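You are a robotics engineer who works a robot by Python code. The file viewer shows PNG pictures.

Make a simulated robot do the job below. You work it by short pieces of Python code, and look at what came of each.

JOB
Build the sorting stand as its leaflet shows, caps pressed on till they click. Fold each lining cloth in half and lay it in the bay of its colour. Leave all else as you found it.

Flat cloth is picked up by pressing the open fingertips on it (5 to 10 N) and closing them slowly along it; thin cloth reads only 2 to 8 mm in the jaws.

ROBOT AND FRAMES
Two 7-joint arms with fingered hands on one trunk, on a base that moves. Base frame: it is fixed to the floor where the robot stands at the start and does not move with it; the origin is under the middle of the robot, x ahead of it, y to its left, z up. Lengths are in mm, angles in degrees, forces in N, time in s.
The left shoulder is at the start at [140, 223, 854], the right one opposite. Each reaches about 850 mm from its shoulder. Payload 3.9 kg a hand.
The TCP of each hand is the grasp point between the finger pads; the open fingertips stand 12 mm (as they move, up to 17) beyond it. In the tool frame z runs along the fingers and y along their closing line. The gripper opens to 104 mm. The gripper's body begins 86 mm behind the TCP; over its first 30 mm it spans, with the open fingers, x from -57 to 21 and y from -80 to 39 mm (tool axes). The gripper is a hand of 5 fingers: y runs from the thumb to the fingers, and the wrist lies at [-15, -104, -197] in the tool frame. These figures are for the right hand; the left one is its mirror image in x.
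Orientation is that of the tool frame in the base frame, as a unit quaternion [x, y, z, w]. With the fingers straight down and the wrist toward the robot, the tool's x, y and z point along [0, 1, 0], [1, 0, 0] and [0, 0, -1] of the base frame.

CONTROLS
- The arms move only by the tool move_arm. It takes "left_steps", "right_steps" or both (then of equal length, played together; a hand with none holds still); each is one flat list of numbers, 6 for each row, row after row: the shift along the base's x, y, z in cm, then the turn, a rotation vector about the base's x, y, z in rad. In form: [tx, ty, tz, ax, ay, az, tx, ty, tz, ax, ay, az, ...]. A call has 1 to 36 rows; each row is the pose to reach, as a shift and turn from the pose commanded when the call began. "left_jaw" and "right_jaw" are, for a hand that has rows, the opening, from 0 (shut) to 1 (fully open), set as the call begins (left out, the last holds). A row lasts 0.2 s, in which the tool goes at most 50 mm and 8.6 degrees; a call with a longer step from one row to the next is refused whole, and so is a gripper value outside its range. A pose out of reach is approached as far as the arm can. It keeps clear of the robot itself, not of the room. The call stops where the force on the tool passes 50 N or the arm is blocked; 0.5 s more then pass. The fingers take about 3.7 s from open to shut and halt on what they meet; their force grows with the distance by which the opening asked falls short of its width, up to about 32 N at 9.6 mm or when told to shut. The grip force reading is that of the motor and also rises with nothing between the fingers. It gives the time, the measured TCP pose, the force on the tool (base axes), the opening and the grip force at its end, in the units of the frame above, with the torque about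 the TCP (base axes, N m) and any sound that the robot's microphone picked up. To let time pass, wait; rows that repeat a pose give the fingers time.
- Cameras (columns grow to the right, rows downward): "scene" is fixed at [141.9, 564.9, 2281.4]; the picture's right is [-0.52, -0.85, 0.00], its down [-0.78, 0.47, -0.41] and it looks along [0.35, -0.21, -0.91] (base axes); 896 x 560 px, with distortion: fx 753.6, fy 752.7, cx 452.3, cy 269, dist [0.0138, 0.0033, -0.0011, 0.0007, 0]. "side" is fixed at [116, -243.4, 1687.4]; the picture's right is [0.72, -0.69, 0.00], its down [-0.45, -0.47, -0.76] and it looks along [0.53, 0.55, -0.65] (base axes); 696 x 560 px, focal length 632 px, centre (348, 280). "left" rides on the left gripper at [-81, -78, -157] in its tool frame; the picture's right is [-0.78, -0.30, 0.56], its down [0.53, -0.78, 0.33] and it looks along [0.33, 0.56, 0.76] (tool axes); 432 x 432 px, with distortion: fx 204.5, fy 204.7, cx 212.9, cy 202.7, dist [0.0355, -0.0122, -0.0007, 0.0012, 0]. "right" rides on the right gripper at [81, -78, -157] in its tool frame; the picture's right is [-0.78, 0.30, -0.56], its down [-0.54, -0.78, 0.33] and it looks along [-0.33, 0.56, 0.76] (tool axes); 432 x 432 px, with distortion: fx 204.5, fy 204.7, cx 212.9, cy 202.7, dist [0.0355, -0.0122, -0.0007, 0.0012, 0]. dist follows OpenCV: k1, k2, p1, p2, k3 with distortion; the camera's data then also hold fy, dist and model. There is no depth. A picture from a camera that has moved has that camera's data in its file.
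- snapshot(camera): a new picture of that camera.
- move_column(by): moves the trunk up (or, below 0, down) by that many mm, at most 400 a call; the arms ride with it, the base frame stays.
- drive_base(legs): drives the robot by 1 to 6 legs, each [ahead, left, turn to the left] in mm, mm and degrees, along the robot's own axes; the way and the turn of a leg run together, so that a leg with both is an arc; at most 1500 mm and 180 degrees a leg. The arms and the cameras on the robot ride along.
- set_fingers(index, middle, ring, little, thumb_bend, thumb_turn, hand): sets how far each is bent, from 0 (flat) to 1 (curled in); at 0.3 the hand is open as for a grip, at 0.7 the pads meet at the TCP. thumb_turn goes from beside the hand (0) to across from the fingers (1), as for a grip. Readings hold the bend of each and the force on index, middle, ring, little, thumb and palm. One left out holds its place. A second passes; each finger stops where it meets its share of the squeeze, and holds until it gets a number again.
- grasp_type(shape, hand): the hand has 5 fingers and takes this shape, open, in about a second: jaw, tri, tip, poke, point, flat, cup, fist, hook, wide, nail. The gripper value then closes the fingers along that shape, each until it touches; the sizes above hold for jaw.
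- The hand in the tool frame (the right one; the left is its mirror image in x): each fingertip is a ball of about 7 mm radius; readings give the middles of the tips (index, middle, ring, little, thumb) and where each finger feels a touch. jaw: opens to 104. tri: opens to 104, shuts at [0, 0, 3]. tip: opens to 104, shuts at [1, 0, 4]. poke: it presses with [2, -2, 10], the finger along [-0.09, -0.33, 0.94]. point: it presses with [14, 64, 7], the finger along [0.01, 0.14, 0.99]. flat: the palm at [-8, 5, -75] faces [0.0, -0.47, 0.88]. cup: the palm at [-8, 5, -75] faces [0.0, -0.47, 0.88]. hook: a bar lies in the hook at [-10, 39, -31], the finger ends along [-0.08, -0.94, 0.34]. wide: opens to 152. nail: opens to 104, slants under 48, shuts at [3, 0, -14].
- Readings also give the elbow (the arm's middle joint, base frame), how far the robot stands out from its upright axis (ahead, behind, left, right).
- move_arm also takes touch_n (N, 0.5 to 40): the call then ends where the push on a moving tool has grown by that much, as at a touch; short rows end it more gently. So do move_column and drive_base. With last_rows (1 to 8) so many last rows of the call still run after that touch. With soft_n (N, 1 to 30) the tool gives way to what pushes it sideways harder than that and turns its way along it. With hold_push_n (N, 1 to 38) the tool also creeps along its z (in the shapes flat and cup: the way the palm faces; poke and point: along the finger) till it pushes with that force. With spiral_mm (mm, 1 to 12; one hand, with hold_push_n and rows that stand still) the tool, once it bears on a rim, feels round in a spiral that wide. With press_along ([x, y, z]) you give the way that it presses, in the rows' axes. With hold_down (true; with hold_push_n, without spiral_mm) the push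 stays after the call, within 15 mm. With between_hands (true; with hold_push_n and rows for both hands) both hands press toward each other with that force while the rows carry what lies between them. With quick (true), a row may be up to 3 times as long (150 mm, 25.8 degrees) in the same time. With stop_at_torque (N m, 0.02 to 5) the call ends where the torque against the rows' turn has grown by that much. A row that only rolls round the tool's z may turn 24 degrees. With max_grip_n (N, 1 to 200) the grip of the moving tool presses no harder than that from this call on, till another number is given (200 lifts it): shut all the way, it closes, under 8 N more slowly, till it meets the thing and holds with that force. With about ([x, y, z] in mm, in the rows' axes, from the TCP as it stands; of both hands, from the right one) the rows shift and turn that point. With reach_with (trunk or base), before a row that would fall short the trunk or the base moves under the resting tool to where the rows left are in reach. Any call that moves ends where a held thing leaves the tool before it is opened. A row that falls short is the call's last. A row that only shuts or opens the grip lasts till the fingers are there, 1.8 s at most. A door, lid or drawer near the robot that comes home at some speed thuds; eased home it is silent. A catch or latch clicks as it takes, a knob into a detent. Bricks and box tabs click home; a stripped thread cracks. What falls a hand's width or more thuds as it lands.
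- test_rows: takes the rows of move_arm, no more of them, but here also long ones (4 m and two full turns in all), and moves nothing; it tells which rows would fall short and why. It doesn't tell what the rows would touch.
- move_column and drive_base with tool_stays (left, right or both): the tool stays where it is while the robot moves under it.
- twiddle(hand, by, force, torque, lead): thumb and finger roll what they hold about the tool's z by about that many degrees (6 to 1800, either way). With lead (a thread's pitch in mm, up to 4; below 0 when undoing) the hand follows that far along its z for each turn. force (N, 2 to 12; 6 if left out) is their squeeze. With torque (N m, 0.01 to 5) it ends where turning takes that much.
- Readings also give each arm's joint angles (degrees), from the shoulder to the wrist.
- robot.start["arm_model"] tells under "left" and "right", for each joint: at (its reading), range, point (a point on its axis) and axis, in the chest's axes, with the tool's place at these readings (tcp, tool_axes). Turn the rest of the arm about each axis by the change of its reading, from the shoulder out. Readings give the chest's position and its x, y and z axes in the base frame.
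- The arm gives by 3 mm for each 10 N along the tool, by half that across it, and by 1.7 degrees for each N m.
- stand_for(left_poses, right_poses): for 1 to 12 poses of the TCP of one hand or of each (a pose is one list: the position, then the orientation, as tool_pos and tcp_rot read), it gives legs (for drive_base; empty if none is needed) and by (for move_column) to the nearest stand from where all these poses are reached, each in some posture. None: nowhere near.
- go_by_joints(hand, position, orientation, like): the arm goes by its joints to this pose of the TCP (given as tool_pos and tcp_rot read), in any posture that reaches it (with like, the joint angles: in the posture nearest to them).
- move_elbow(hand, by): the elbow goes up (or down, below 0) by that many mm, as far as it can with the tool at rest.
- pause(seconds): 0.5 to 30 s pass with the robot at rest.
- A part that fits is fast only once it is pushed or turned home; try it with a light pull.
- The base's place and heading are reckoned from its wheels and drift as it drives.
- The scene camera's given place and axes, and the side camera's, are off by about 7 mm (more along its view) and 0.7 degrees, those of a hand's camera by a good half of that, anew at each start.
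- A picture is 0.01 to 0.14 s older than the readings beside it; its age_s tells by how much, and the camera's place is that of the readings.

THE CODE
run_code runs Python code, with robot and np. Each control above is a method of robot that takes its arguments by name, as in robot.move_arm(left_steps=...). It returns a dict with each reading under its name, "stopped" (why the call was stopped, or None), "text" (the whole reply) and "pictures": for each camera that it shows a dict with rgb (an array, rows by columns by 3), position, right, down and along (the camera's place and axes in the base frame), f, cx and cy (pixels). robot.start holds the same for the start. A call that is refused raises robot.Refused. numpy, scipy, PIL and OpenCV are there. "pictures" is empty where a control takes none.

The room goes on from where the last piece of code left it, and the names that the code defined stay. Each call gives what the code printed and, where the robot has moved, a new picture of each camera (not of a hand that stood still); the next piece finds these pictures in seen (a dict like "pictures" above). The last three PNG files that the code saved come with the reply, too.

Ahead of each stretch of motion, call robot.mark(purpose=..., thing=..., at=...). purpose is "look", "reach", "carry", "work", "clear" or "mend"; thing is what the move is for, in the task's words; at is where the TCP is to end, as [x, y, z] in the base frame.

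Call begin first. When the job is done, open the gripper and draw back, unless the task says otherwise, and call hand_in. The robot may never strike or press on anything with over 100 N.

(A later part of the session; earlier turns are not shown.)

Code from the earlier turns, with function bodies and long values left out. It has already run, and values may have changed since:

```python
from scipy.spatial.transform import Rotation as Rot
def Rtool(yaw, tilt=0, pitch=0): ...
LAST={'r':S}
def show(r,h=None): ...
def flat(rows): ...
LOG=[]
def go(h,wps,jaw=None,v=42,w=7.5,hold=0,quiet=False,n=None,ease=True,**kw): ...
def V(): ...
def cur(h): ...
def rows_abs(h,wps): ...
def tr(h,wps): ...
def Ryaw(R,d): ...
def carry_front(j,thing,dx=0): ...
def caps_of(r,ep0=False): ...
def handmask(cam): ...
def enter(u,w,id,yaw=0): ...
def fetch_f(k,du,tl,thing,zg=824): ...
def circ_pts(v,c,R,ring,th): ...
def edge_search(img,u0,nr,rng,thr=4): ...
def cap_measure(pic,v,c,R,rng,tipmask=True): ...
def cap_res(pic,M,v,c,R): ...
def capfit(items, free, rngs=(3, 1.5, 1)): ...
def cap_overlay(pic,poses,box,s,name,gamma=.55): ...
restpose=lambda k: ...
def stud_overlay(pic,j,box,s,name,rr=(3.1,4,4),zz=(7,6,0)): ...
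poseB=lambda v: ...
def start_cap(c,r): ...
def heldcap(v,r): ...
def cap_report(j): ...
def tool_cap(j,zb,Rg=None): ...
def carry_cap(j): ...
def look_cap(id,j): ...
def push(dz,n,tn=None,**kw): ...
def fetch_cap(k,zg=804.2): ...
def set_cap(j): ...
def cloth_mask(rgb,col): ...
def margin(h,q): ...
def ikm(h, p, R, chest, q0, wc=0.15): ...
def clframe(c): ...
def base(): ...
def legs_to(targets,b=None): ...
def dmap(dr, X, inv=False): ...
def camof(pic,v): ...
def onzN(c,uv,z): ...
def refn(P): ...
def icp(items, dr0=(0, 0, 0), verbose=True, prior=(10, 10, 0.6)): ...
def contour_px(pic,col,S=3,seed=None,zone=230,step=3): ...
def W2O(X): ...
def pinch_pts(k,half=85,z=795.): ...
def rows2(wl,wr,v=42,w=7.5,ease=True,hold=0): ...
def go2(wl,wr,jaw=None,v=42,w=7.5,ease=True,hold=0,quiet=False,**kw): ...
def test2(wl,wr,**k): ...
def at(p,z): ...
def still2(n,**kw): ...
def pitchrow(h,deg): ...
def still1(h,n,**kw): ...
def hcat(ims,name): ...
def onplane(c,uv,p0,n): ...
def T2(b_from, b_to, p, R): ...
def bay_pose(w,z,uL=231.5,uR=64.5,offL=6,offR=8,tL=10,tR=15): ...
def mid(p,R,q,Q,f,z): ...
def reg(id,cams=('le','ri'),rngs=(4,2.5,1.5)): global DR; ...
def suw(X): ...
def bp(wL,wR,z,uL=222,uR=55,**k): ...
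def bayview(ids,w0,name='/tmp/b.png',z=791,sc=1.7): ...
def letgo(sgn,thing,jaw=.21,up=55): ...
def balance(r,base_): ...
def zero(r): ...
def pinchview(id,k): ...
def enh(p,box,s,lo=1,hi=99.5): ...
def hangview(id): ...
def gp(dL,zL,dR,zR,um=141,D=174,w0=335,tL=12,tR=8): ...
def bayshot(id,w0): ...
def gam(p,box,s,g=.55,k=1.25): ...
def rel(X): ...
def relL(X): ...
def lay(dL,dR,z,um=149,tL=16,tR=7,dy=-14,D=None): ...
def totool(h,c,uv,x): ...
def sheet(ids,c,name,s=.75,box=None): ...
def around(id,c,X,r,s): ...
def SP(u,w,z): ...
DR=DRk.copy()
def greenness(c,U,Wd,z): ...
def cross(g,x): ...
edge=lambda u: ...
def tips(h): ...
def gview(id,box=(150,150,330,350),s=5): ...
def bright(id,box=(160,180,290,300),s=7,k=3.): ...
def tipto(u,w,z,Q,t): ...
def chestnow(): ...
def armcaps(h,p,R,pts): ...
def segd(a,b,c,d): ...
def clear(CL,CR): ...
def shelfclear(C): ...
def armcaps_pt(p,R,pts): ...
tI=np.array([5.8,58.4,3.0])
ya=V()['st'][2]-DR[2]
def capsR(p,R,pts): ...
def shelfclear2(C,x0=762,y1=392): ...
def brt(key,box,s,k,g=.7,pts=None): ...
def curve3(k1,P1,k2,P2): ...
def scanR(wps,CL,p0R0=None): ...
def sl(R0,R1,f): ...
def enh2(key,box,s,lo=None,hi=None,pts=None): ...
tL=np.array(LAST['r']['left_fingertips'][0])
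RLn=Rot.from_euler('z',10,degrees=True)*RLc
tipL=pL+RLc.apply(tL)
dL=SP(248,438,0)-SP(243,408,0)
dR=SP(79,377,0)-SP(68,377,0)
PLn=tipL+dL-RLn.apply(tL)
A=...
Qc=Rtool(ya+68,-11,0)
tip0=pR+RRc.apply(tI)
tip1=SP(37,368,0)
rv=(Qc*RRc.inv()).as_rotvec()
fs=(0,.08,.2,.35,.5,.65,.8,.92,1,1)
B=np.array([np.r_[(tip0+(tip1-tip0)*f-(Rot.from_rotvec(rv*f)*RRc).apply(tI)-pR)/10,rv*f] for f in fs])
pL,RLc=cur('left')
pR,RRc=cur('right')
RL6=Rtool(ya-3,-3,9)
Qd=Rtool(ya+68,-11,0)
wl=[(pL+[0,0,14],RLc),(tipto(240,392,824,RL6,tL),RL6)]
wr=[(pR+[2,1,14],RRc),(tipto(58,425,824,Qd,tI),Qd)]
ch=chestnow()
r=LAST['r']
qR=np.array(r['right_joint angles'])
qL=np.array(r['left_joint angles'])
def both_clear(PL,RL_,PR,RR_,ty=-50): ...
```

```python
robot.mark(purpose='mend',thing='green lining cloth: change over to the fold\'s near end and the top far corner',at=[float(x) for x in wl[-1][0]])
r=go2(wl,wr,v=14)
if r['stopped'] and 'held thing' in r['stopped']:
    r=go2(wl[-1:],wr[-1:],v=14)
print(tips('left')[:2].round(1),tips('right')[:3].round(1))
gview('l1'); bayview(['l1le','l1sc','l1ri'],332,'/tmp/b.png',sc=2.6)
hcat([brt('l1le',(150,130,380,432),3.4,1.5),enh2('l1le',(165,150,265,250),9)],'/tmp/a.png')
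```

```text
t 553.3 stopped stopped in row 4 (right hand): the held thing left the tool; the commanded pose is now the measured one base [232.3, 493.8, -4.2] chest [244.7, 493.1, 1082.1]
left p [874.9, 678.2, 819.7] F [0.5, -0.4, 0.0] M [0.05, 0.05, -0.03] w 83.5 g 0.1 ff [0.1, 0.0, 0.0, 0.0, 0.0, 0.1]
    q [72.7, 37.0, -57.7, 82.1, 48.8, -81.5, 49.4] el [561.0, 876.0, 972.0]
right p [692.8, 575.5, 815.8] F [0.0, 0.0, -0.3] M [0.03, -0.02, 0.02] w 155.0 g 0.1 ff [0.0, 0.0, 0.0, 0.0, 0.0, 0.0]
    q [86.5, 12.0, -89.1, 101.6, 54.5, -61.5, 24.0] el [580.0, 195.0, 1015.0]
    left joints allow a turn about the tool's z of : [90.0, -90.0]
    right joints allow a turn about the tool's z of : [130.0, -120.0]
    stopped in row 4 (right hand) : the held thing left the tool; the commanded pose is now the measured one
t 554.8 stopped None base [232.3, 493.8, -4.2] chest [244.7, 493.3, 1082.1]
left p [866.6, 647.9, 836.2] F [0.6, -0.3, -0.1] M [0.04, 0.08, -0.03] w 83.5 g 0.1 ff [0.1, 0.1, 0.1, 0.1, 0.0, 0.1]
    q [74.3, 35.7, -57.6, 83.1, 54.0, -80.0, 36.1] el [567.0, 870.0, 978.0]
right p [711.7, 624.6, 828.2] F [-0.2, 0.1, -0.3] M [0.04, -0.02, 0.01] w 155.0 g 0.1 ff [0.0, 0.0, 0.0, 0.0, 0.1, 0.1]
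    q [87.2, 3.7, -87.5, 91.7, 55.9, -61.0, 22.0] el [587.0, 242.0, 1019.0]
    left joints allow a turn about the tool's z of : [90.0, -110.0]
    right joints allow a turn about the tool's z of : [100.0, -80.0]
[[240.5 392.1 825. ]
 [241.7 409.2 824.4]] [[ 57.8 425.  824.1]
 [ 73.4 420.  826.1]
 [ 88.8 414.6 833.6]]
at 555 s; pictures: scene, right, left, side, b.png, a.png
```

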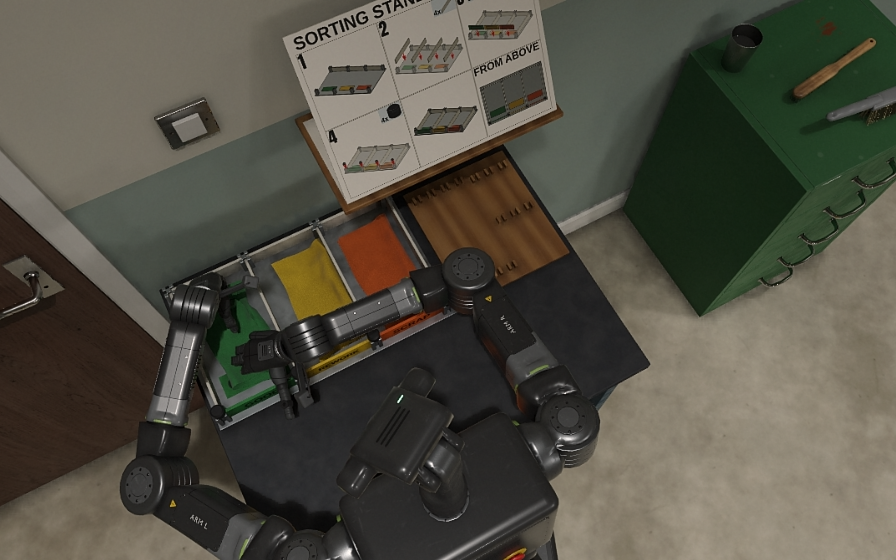

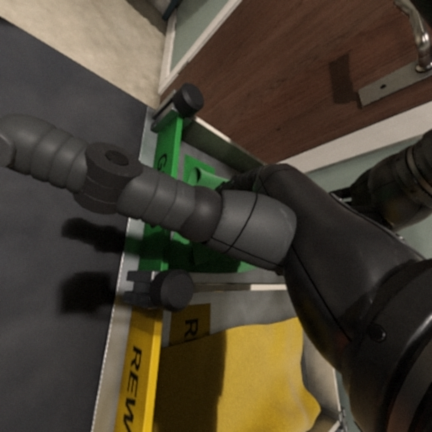

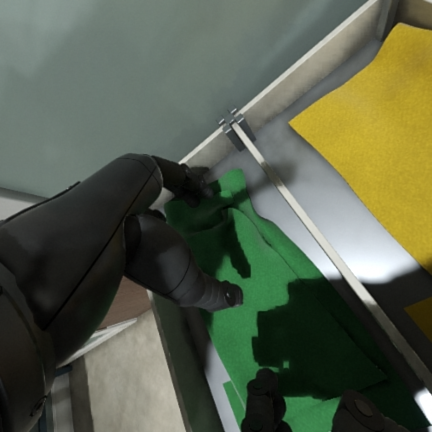

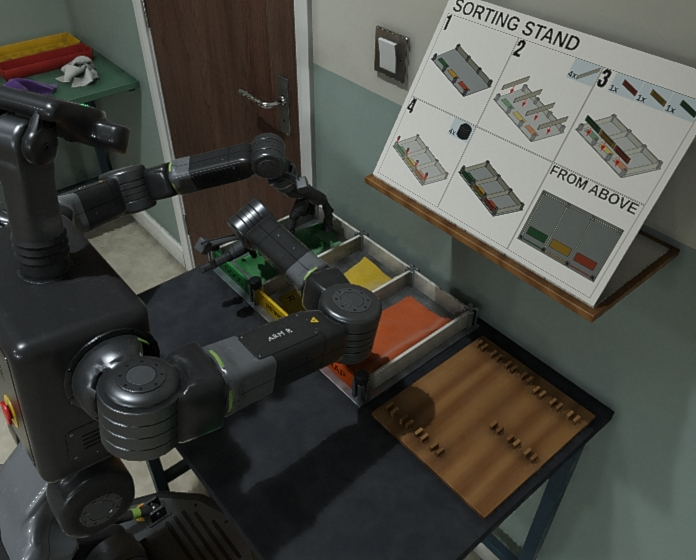

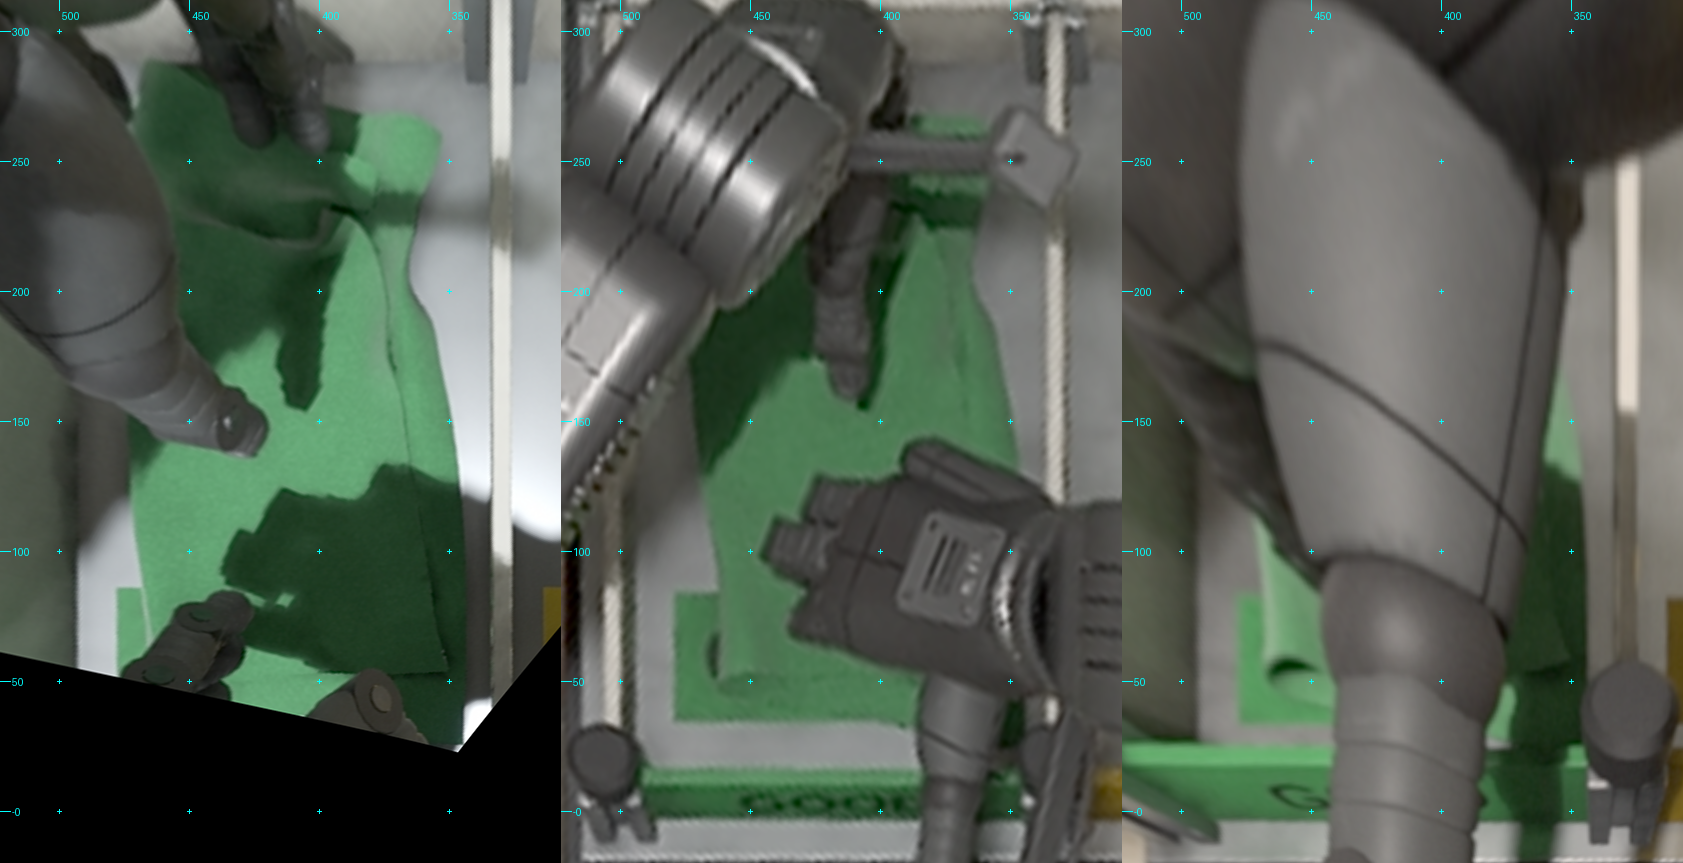

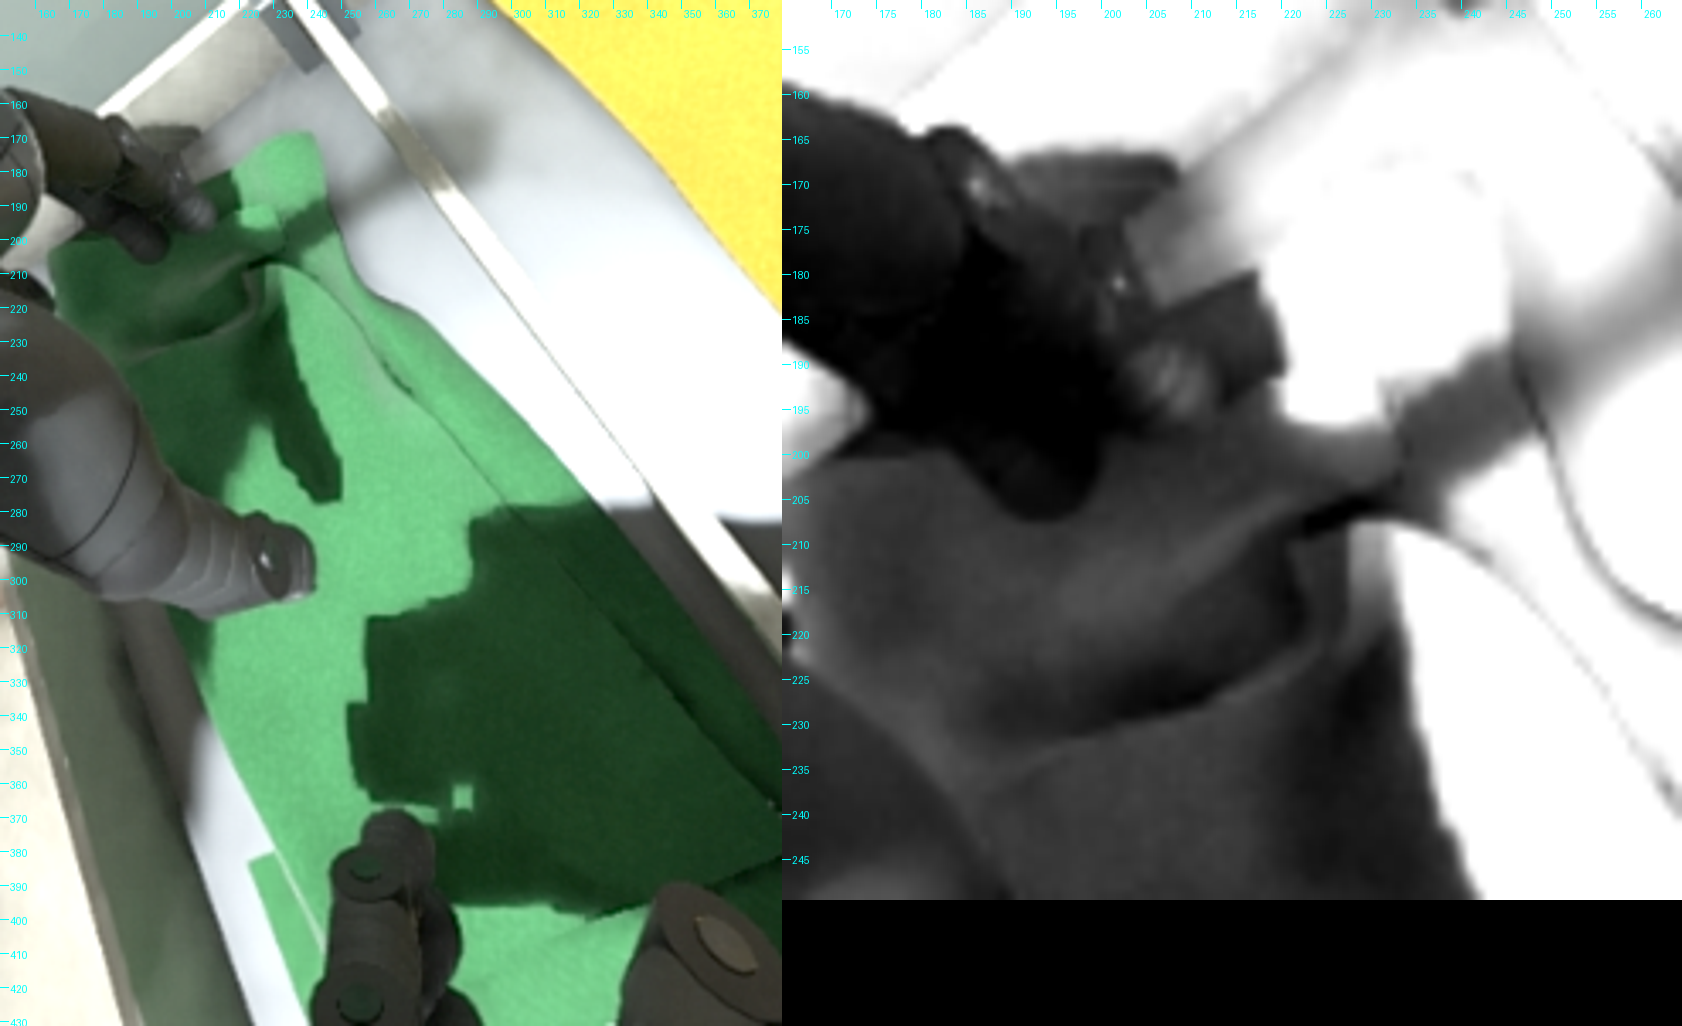

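```python
tL=np.array(LAST['r']['left_fingertips'][0])
robot.mark(purpose='mend',thing='green lining cloth: draw the top far corner onto the bottom one',at=[float(x) for x in tipto(261,379,795,RL6,tL)])
r=go2([(tipto(243,387,804,RL6,tL),RL6)],[(tipto(63,431,803,Qd,tI),Qd)],v=12)
ok=r['stopped'] is None
if ok:
    r=go2([(tipto(242,386,795.5,RL6,tL),RL6)],[(tipto(63,432,793.5,Qd,tI),Qd)],v=4,ease=False,hold=1)
print(tips('left')[:2].round(1),tips('right')[:3].round(1))
gview('l2'); bayview(['l2le','l2sc','l2ri'],332,'/tmp/b.png',sc=2.6)
hcat([brt('l2le',(150,130,330,330),5,1.5)],'/tmp/a.png')
```

```text
t 555.7 stopped None base [232.3, 493.8, -4.2] chest [244.7, 493.3, 1082.1]
left p [867.8, 642.0, 815.3] F [0.6, -0.2, 0.1] M [0.03, 0.08, -0.03] w 83.5 g 0.1 ff [0.1, 0.0, 0.0, 0.0, 0.1, 0.0]
    q [72.7, 34.5, -58.1, 81.3, 53.1, -78.2, 36.0] el [567.0, 864.0, 969.0]
right p [716.9, 629.1, 807.1] F [-0.1, -0.1, -0.2] M [0.05, -0.02, 0.03] w 155.0 g 0.0 ff [0.0, 0.1, 0.1, 0.0, 0.1, 0.0]
    q [85.1, 2.8, -88.6, 88.9, 54.7, -58.7, 20.4] el [585.0, 248.0, 1007.0]
    left joints allow a turn about the tool's z of : [80.0, -100.0]
    right joints allow a turn about the tool's z of : [100.0, -80.0]
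t 556.9 stopped None base [232.3, 493.8, -4.2] chest [244.3, 493.0, 1082.2]
left p [868.3, 642.1, 807.6] F [0.3, -0.1, 1.9] M [0.04, -0.01, -0.02] w 83.2 g 0.2 ff [0.0, 0.0, 0.0, 0.1, 0.0, 0.0]
    q [72.0, 34.3, -58.5, 81.1, 52.2, -77.4, 36.1] el [566.0, 863.0, 966.0]
right p [717.0, 630.8, 798.2] F [-0.3, -0.7, 1.9] M [0.19, -0.09, 0.01] w 155.2 g 0.0 ff [0.1, 0.0, 0.1, 0.0, 0.0, 0.0]
    q [84.1, 2.3, -89.1, 88.2, 53.3, -58.2, 21.1] el [584.0, 250.0, 1001.0]
    left joints allow a turn about the tool's z of : [80.0, -100.0]
    right joints allow a turn about the tool's z of : [100.0, -80.0]
[[242.5 386.6 795.9]
 [243.7 403.6 795.4]] [[ 62.7 431.6 794.1]
 [ 78.2 426.5 796.1]
 [ 93.6 421.1 803.5]]
at 557 s; pictures: scene, right, left, side, b.png, a.png
```

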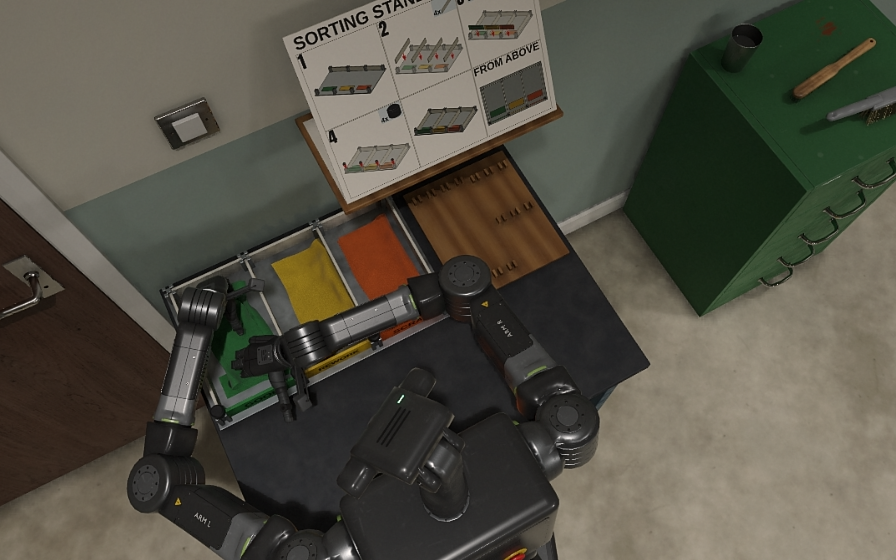

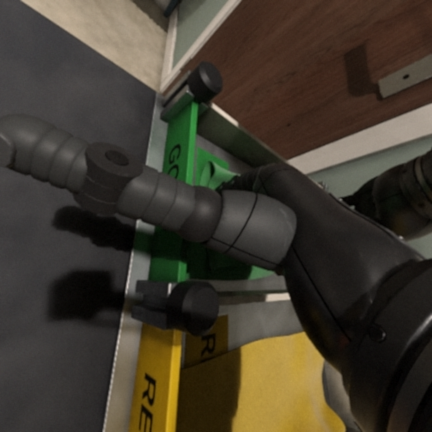

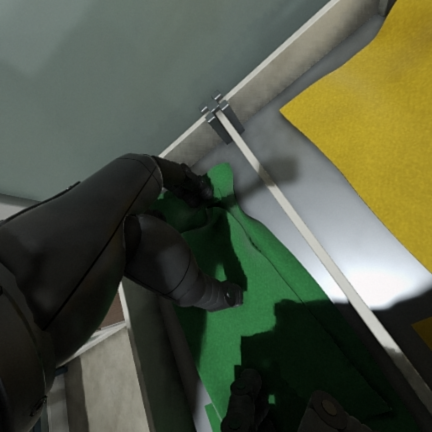

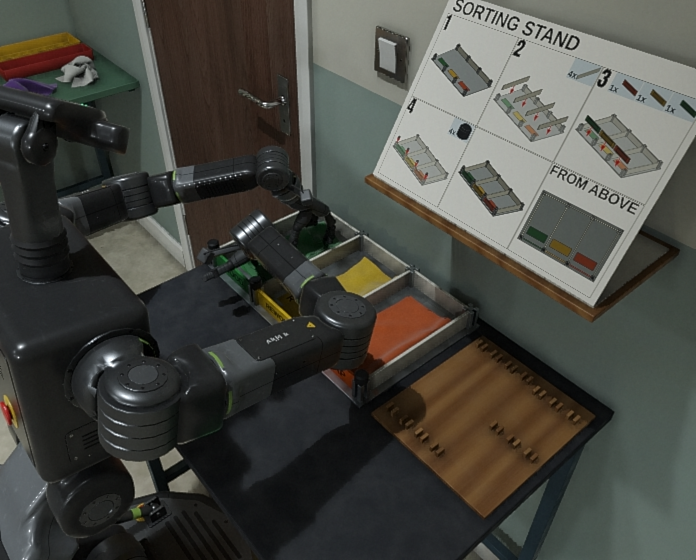

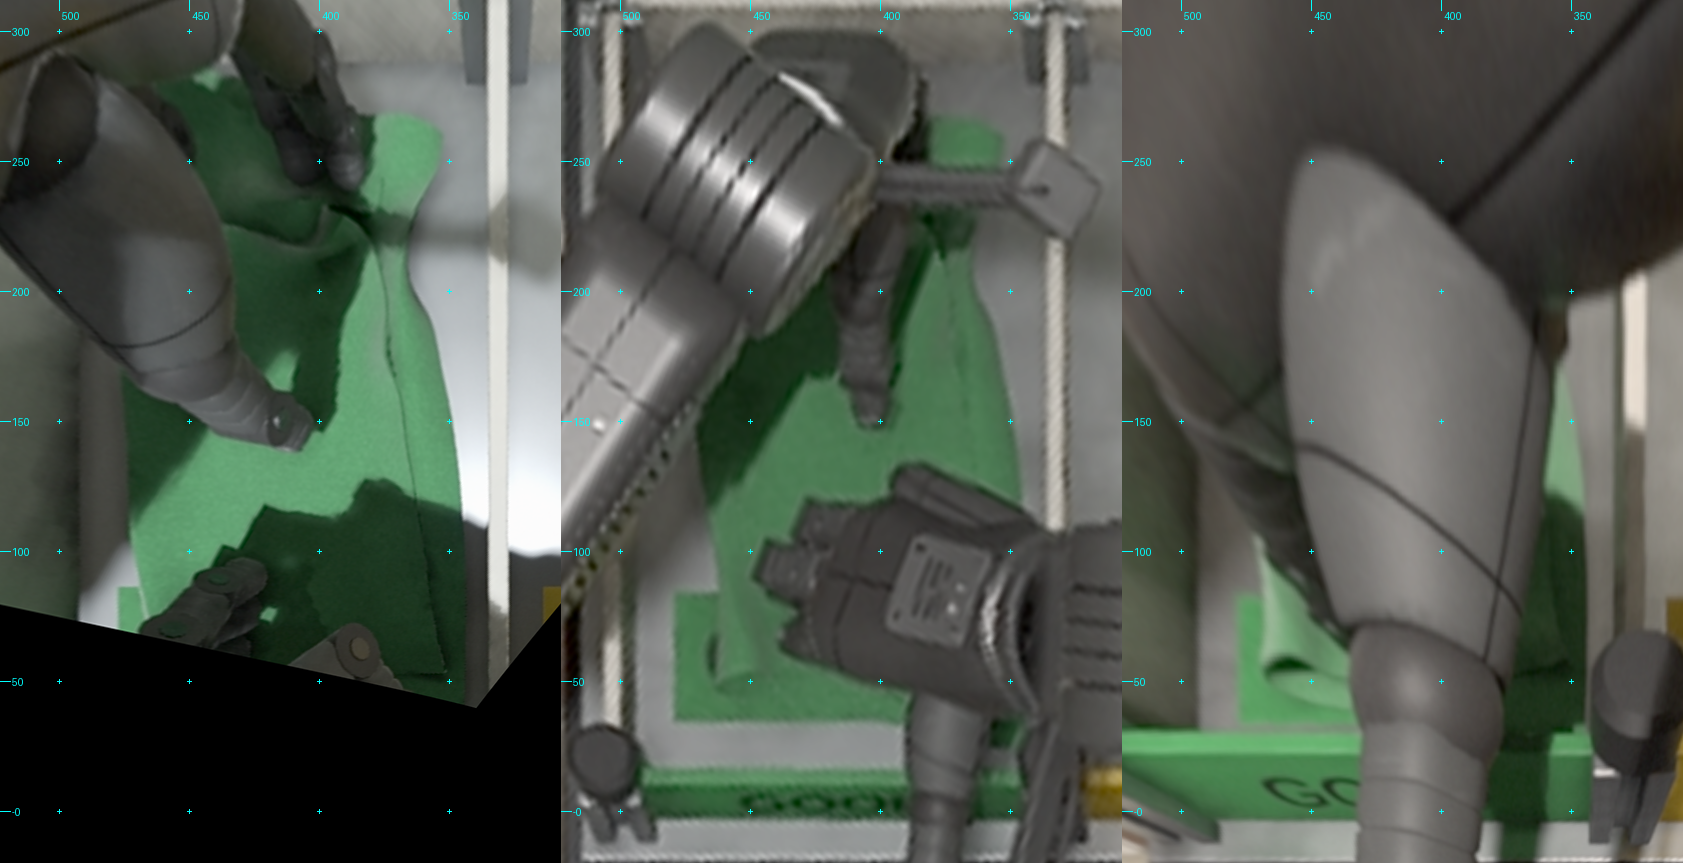

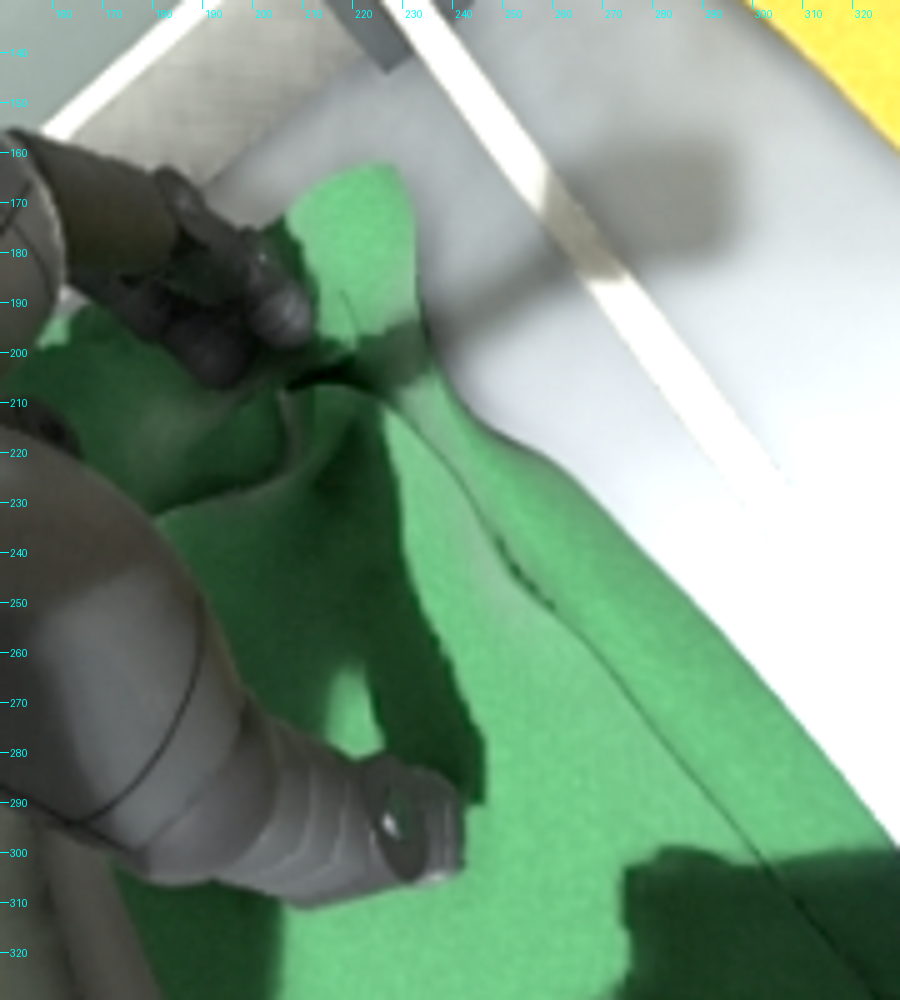

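```python
dL=SP(261,379,0)-SP(242.5,386.6,0); dR=SP(39,440,0)-SP(62.7,431.6,0)
fs=(0,0,.1,.25,.45,.65,.85,1,1)
A=np.array([np.r_[(dL*f+[0,0,-.7])/10,0,0,0] for f in fs]); B=np.array([np.r_[(dR*f+[0,0,-2.6])/10,0,0,0] for f in fs])
r=robot.move_arm(left_steps=flat(A),right_steps=flat(B)); LOG.append(r); show(r); print(tips('left')[:2].round(1),tips('right')[:2].round(1))
gview('l3'); bayview(['l3le','l3sc','l3ri'],332,'/tmp/b.png',sc=2.6)
hcat([brt('l3le',(150,130,330,330),5,1.5)],'/tmp/a.png')
```

```text
t 559.1 stopped None base [232.3, 493.8, -4.2] chest [243.6, 493.0, 1083.0]
left p [885.7, 632.1, 807.4] F [-1.5, 0.0, 3.6] M [0.08, -0.11, 0.01] w 82.9 g 0.0 ff [0.0, 0.0, 0.1, 0.0, 0.0, 0.0]
    q [73.3, 30.9, -58.8, 75.4, 51.7, -76.2, 34.2] el [576.0, 845.0, 969.0]
right p [695.4, 640.2, 796.9] F [1.4, -0.4, 3.0] M [0.21, -0.12, -0.09] w 156.6 g 0.0 ff [0.0, 0.0, 0.0, 0.0, 0.0, 0.0]
    q [83.8, 1.4, -90.2, 91.3, 50.4, -59.7, 26.0] el [584.0, 255.0, 1000.0]
    left joints allow a turn about the tool's z of : [70.0, -90.0]
    right joints allow a turn about the tool's z of : [90.0, -80.0]
[[260.6 377.9 795.9]
 [260.7 395.  795.5]] [[ 43.7 440.8 794.2]
 [ 56.3 434.1 795.1]]
at 559 s; pictures: scene, right, left, side, b.png, a.png
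```

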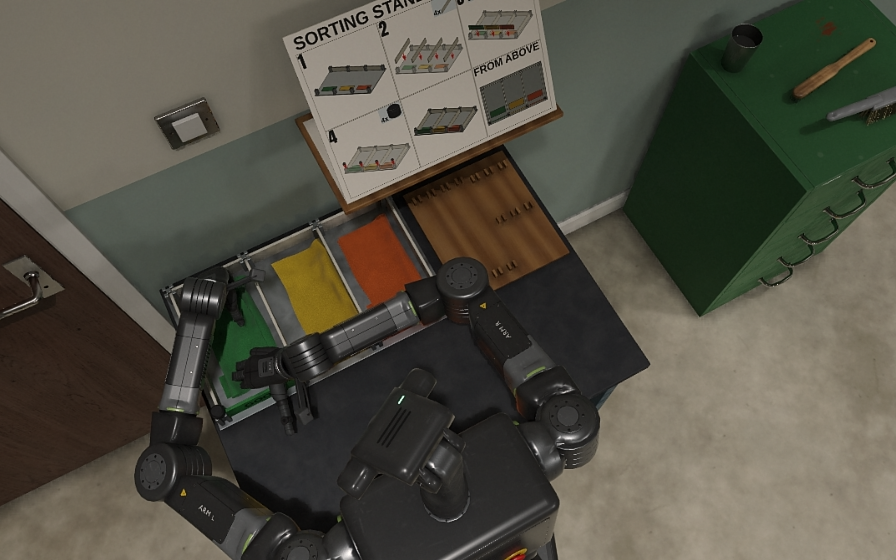

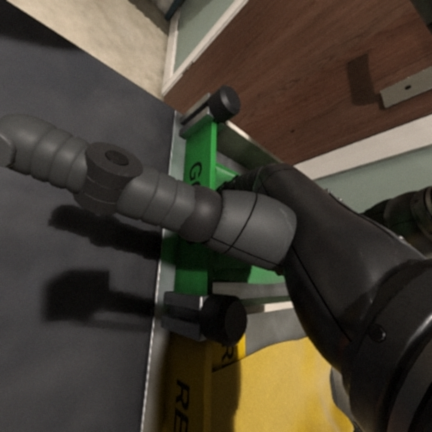

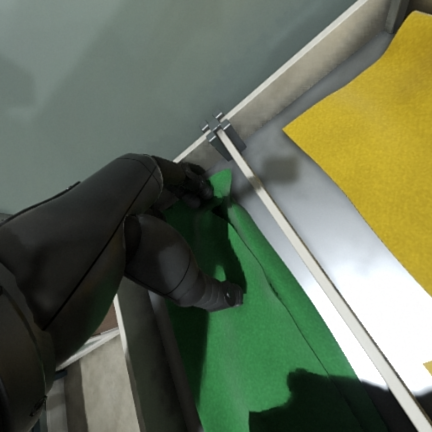

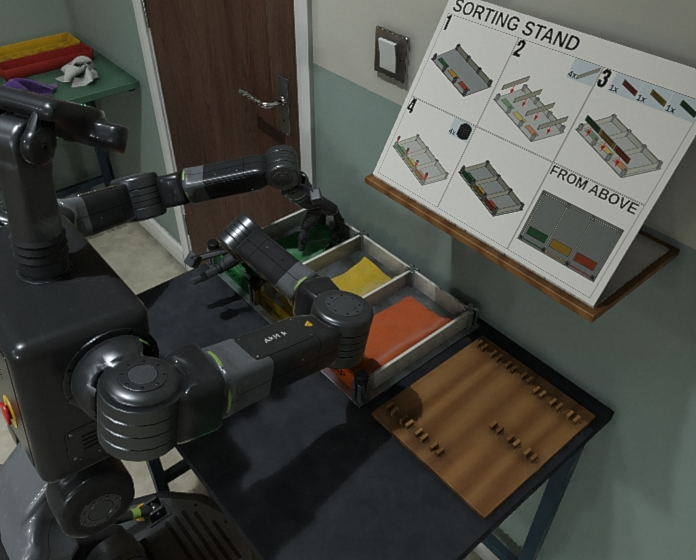

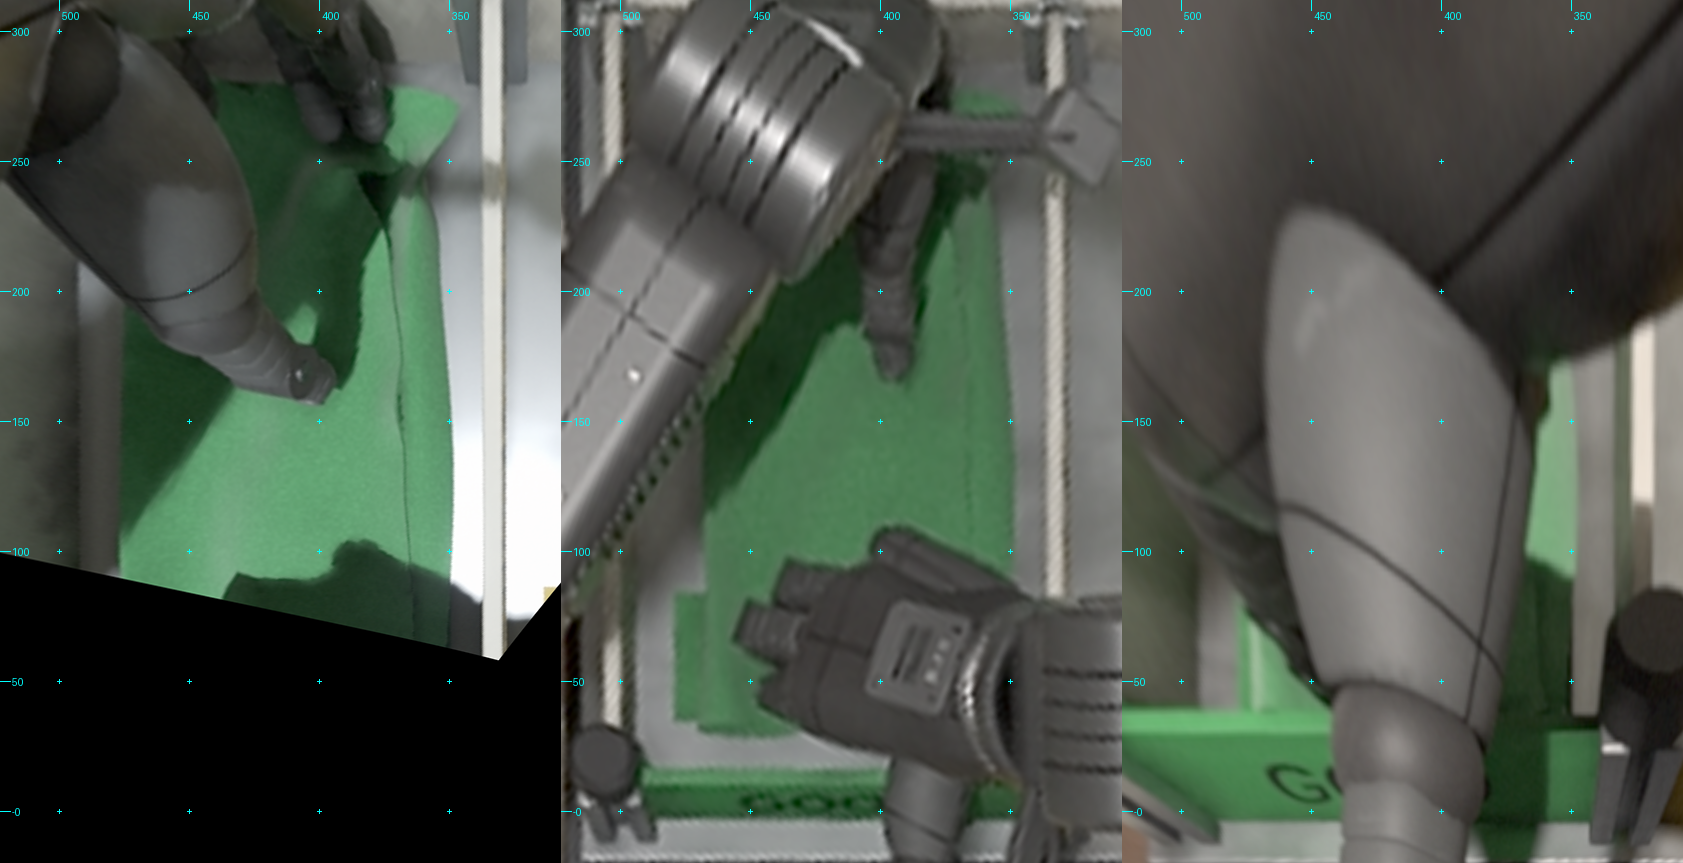

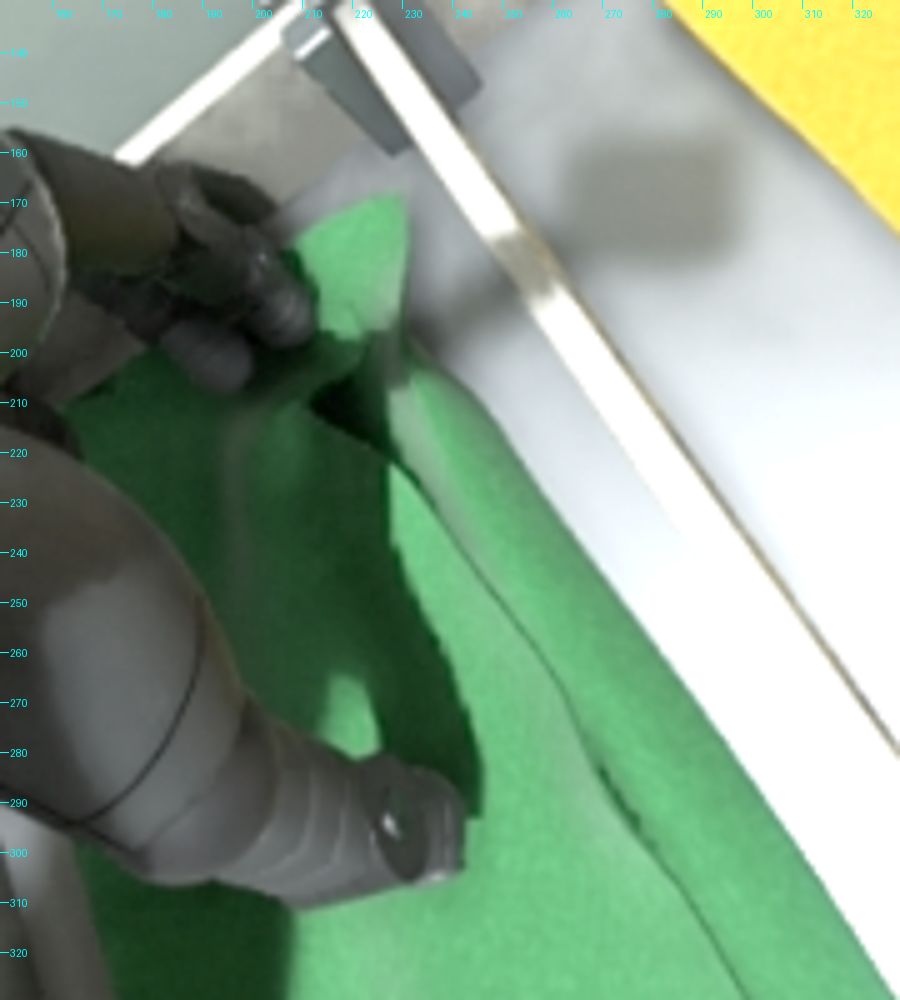

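```python
pR,RRc=cur('right')
robot.mark(purpose='mend',thing='green lining cloth: top near corner',at=[float(x) for x in tipto(62,375,795,Qd,tI)])
wr=[(pR+[2,0,10],RRc),(tipto(66,405,826,Qd,tI),Qd)]
r=go('right',wr,v=14)
if r['stopped'] and 'held thing' in r['stopped']:
    r=go('right',wr[-1:],v=14)
show(r,'left')
gview('l4'); bayview(['l4le','l4sc','l4ri'],332,'/tmp/b.png',sc=2.6)
hcat([enh2('l4ri',(140,150,260,290),7),brt('l4le',(150,130,400,432),3.2,1.5)],'/tmp/a.png')
```

```text
t 560.7 stopped stopped in row 4 (right hand): the held thing left the tool; the commanded pose is now the measured one base [232.3, 493.8, -4.2] chest [244.3, 493.1, 1082.9]
right p [707.1, 625.0, 822.4] F [-0.3, 0.2, -0.3] M [0.01, -0.06, -0.01] w 155.0 g 0.0 ff [0.0, 0.0, 0.0, 0.1, 0.0, 0.1]
    q [86.3, 3.6, -87.9, 92.1, 54.9, -61.0, 22.7] el [586.0, 243.0, 1015.0]
    right joints allow a turn about the tool's z of : [100.0, -80.0]
    stopped in row 4 (right hand) : the held thing left the tool; the commanded pose is now the measured one
t 561.5 stopped None base [232.3, 493.8, -4.2] chest [244.4, 492.7, 1082.9]
right p [718.6, 603.4, 830.2] F [-0.3, 0.0, -0.4] M [0.05, -0.06, 0.0] w 155.0 g 0.1 ff [0.0, 0.0, 0.0, 0.0, 0.0, 0.0]
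    q [87.0, 7.0, -86.8, 93.2, 57.1, -60.6, 19.8] el [585.0, 223.0, 1019.0]
    right joints allow a turn about the tool's z of : [110.0, -90.0]
t 561.5 stopped None base [232.3, 493.8, -4.2] chest [244.4, 492.7, 1082.9]
left p [886.7, 631.6, 807.6] F [0.8, -0.4, 1.1] M [0.09, 0.05, 0.0] w 82.9 g 0.2 ff [0.0, 0.1, 0.0, 0.0, 0.0, 0.1]
    q [73.3, 30.9, -58.7, 75.5, 51.7, -76.1, 34.1] el [576.0, 845.0, 969.0]
    right joints allow a turn about the tool's z of : [110.0, -90.0]
at 562 s; pictures: scene, right, side, b.png, a.png
```

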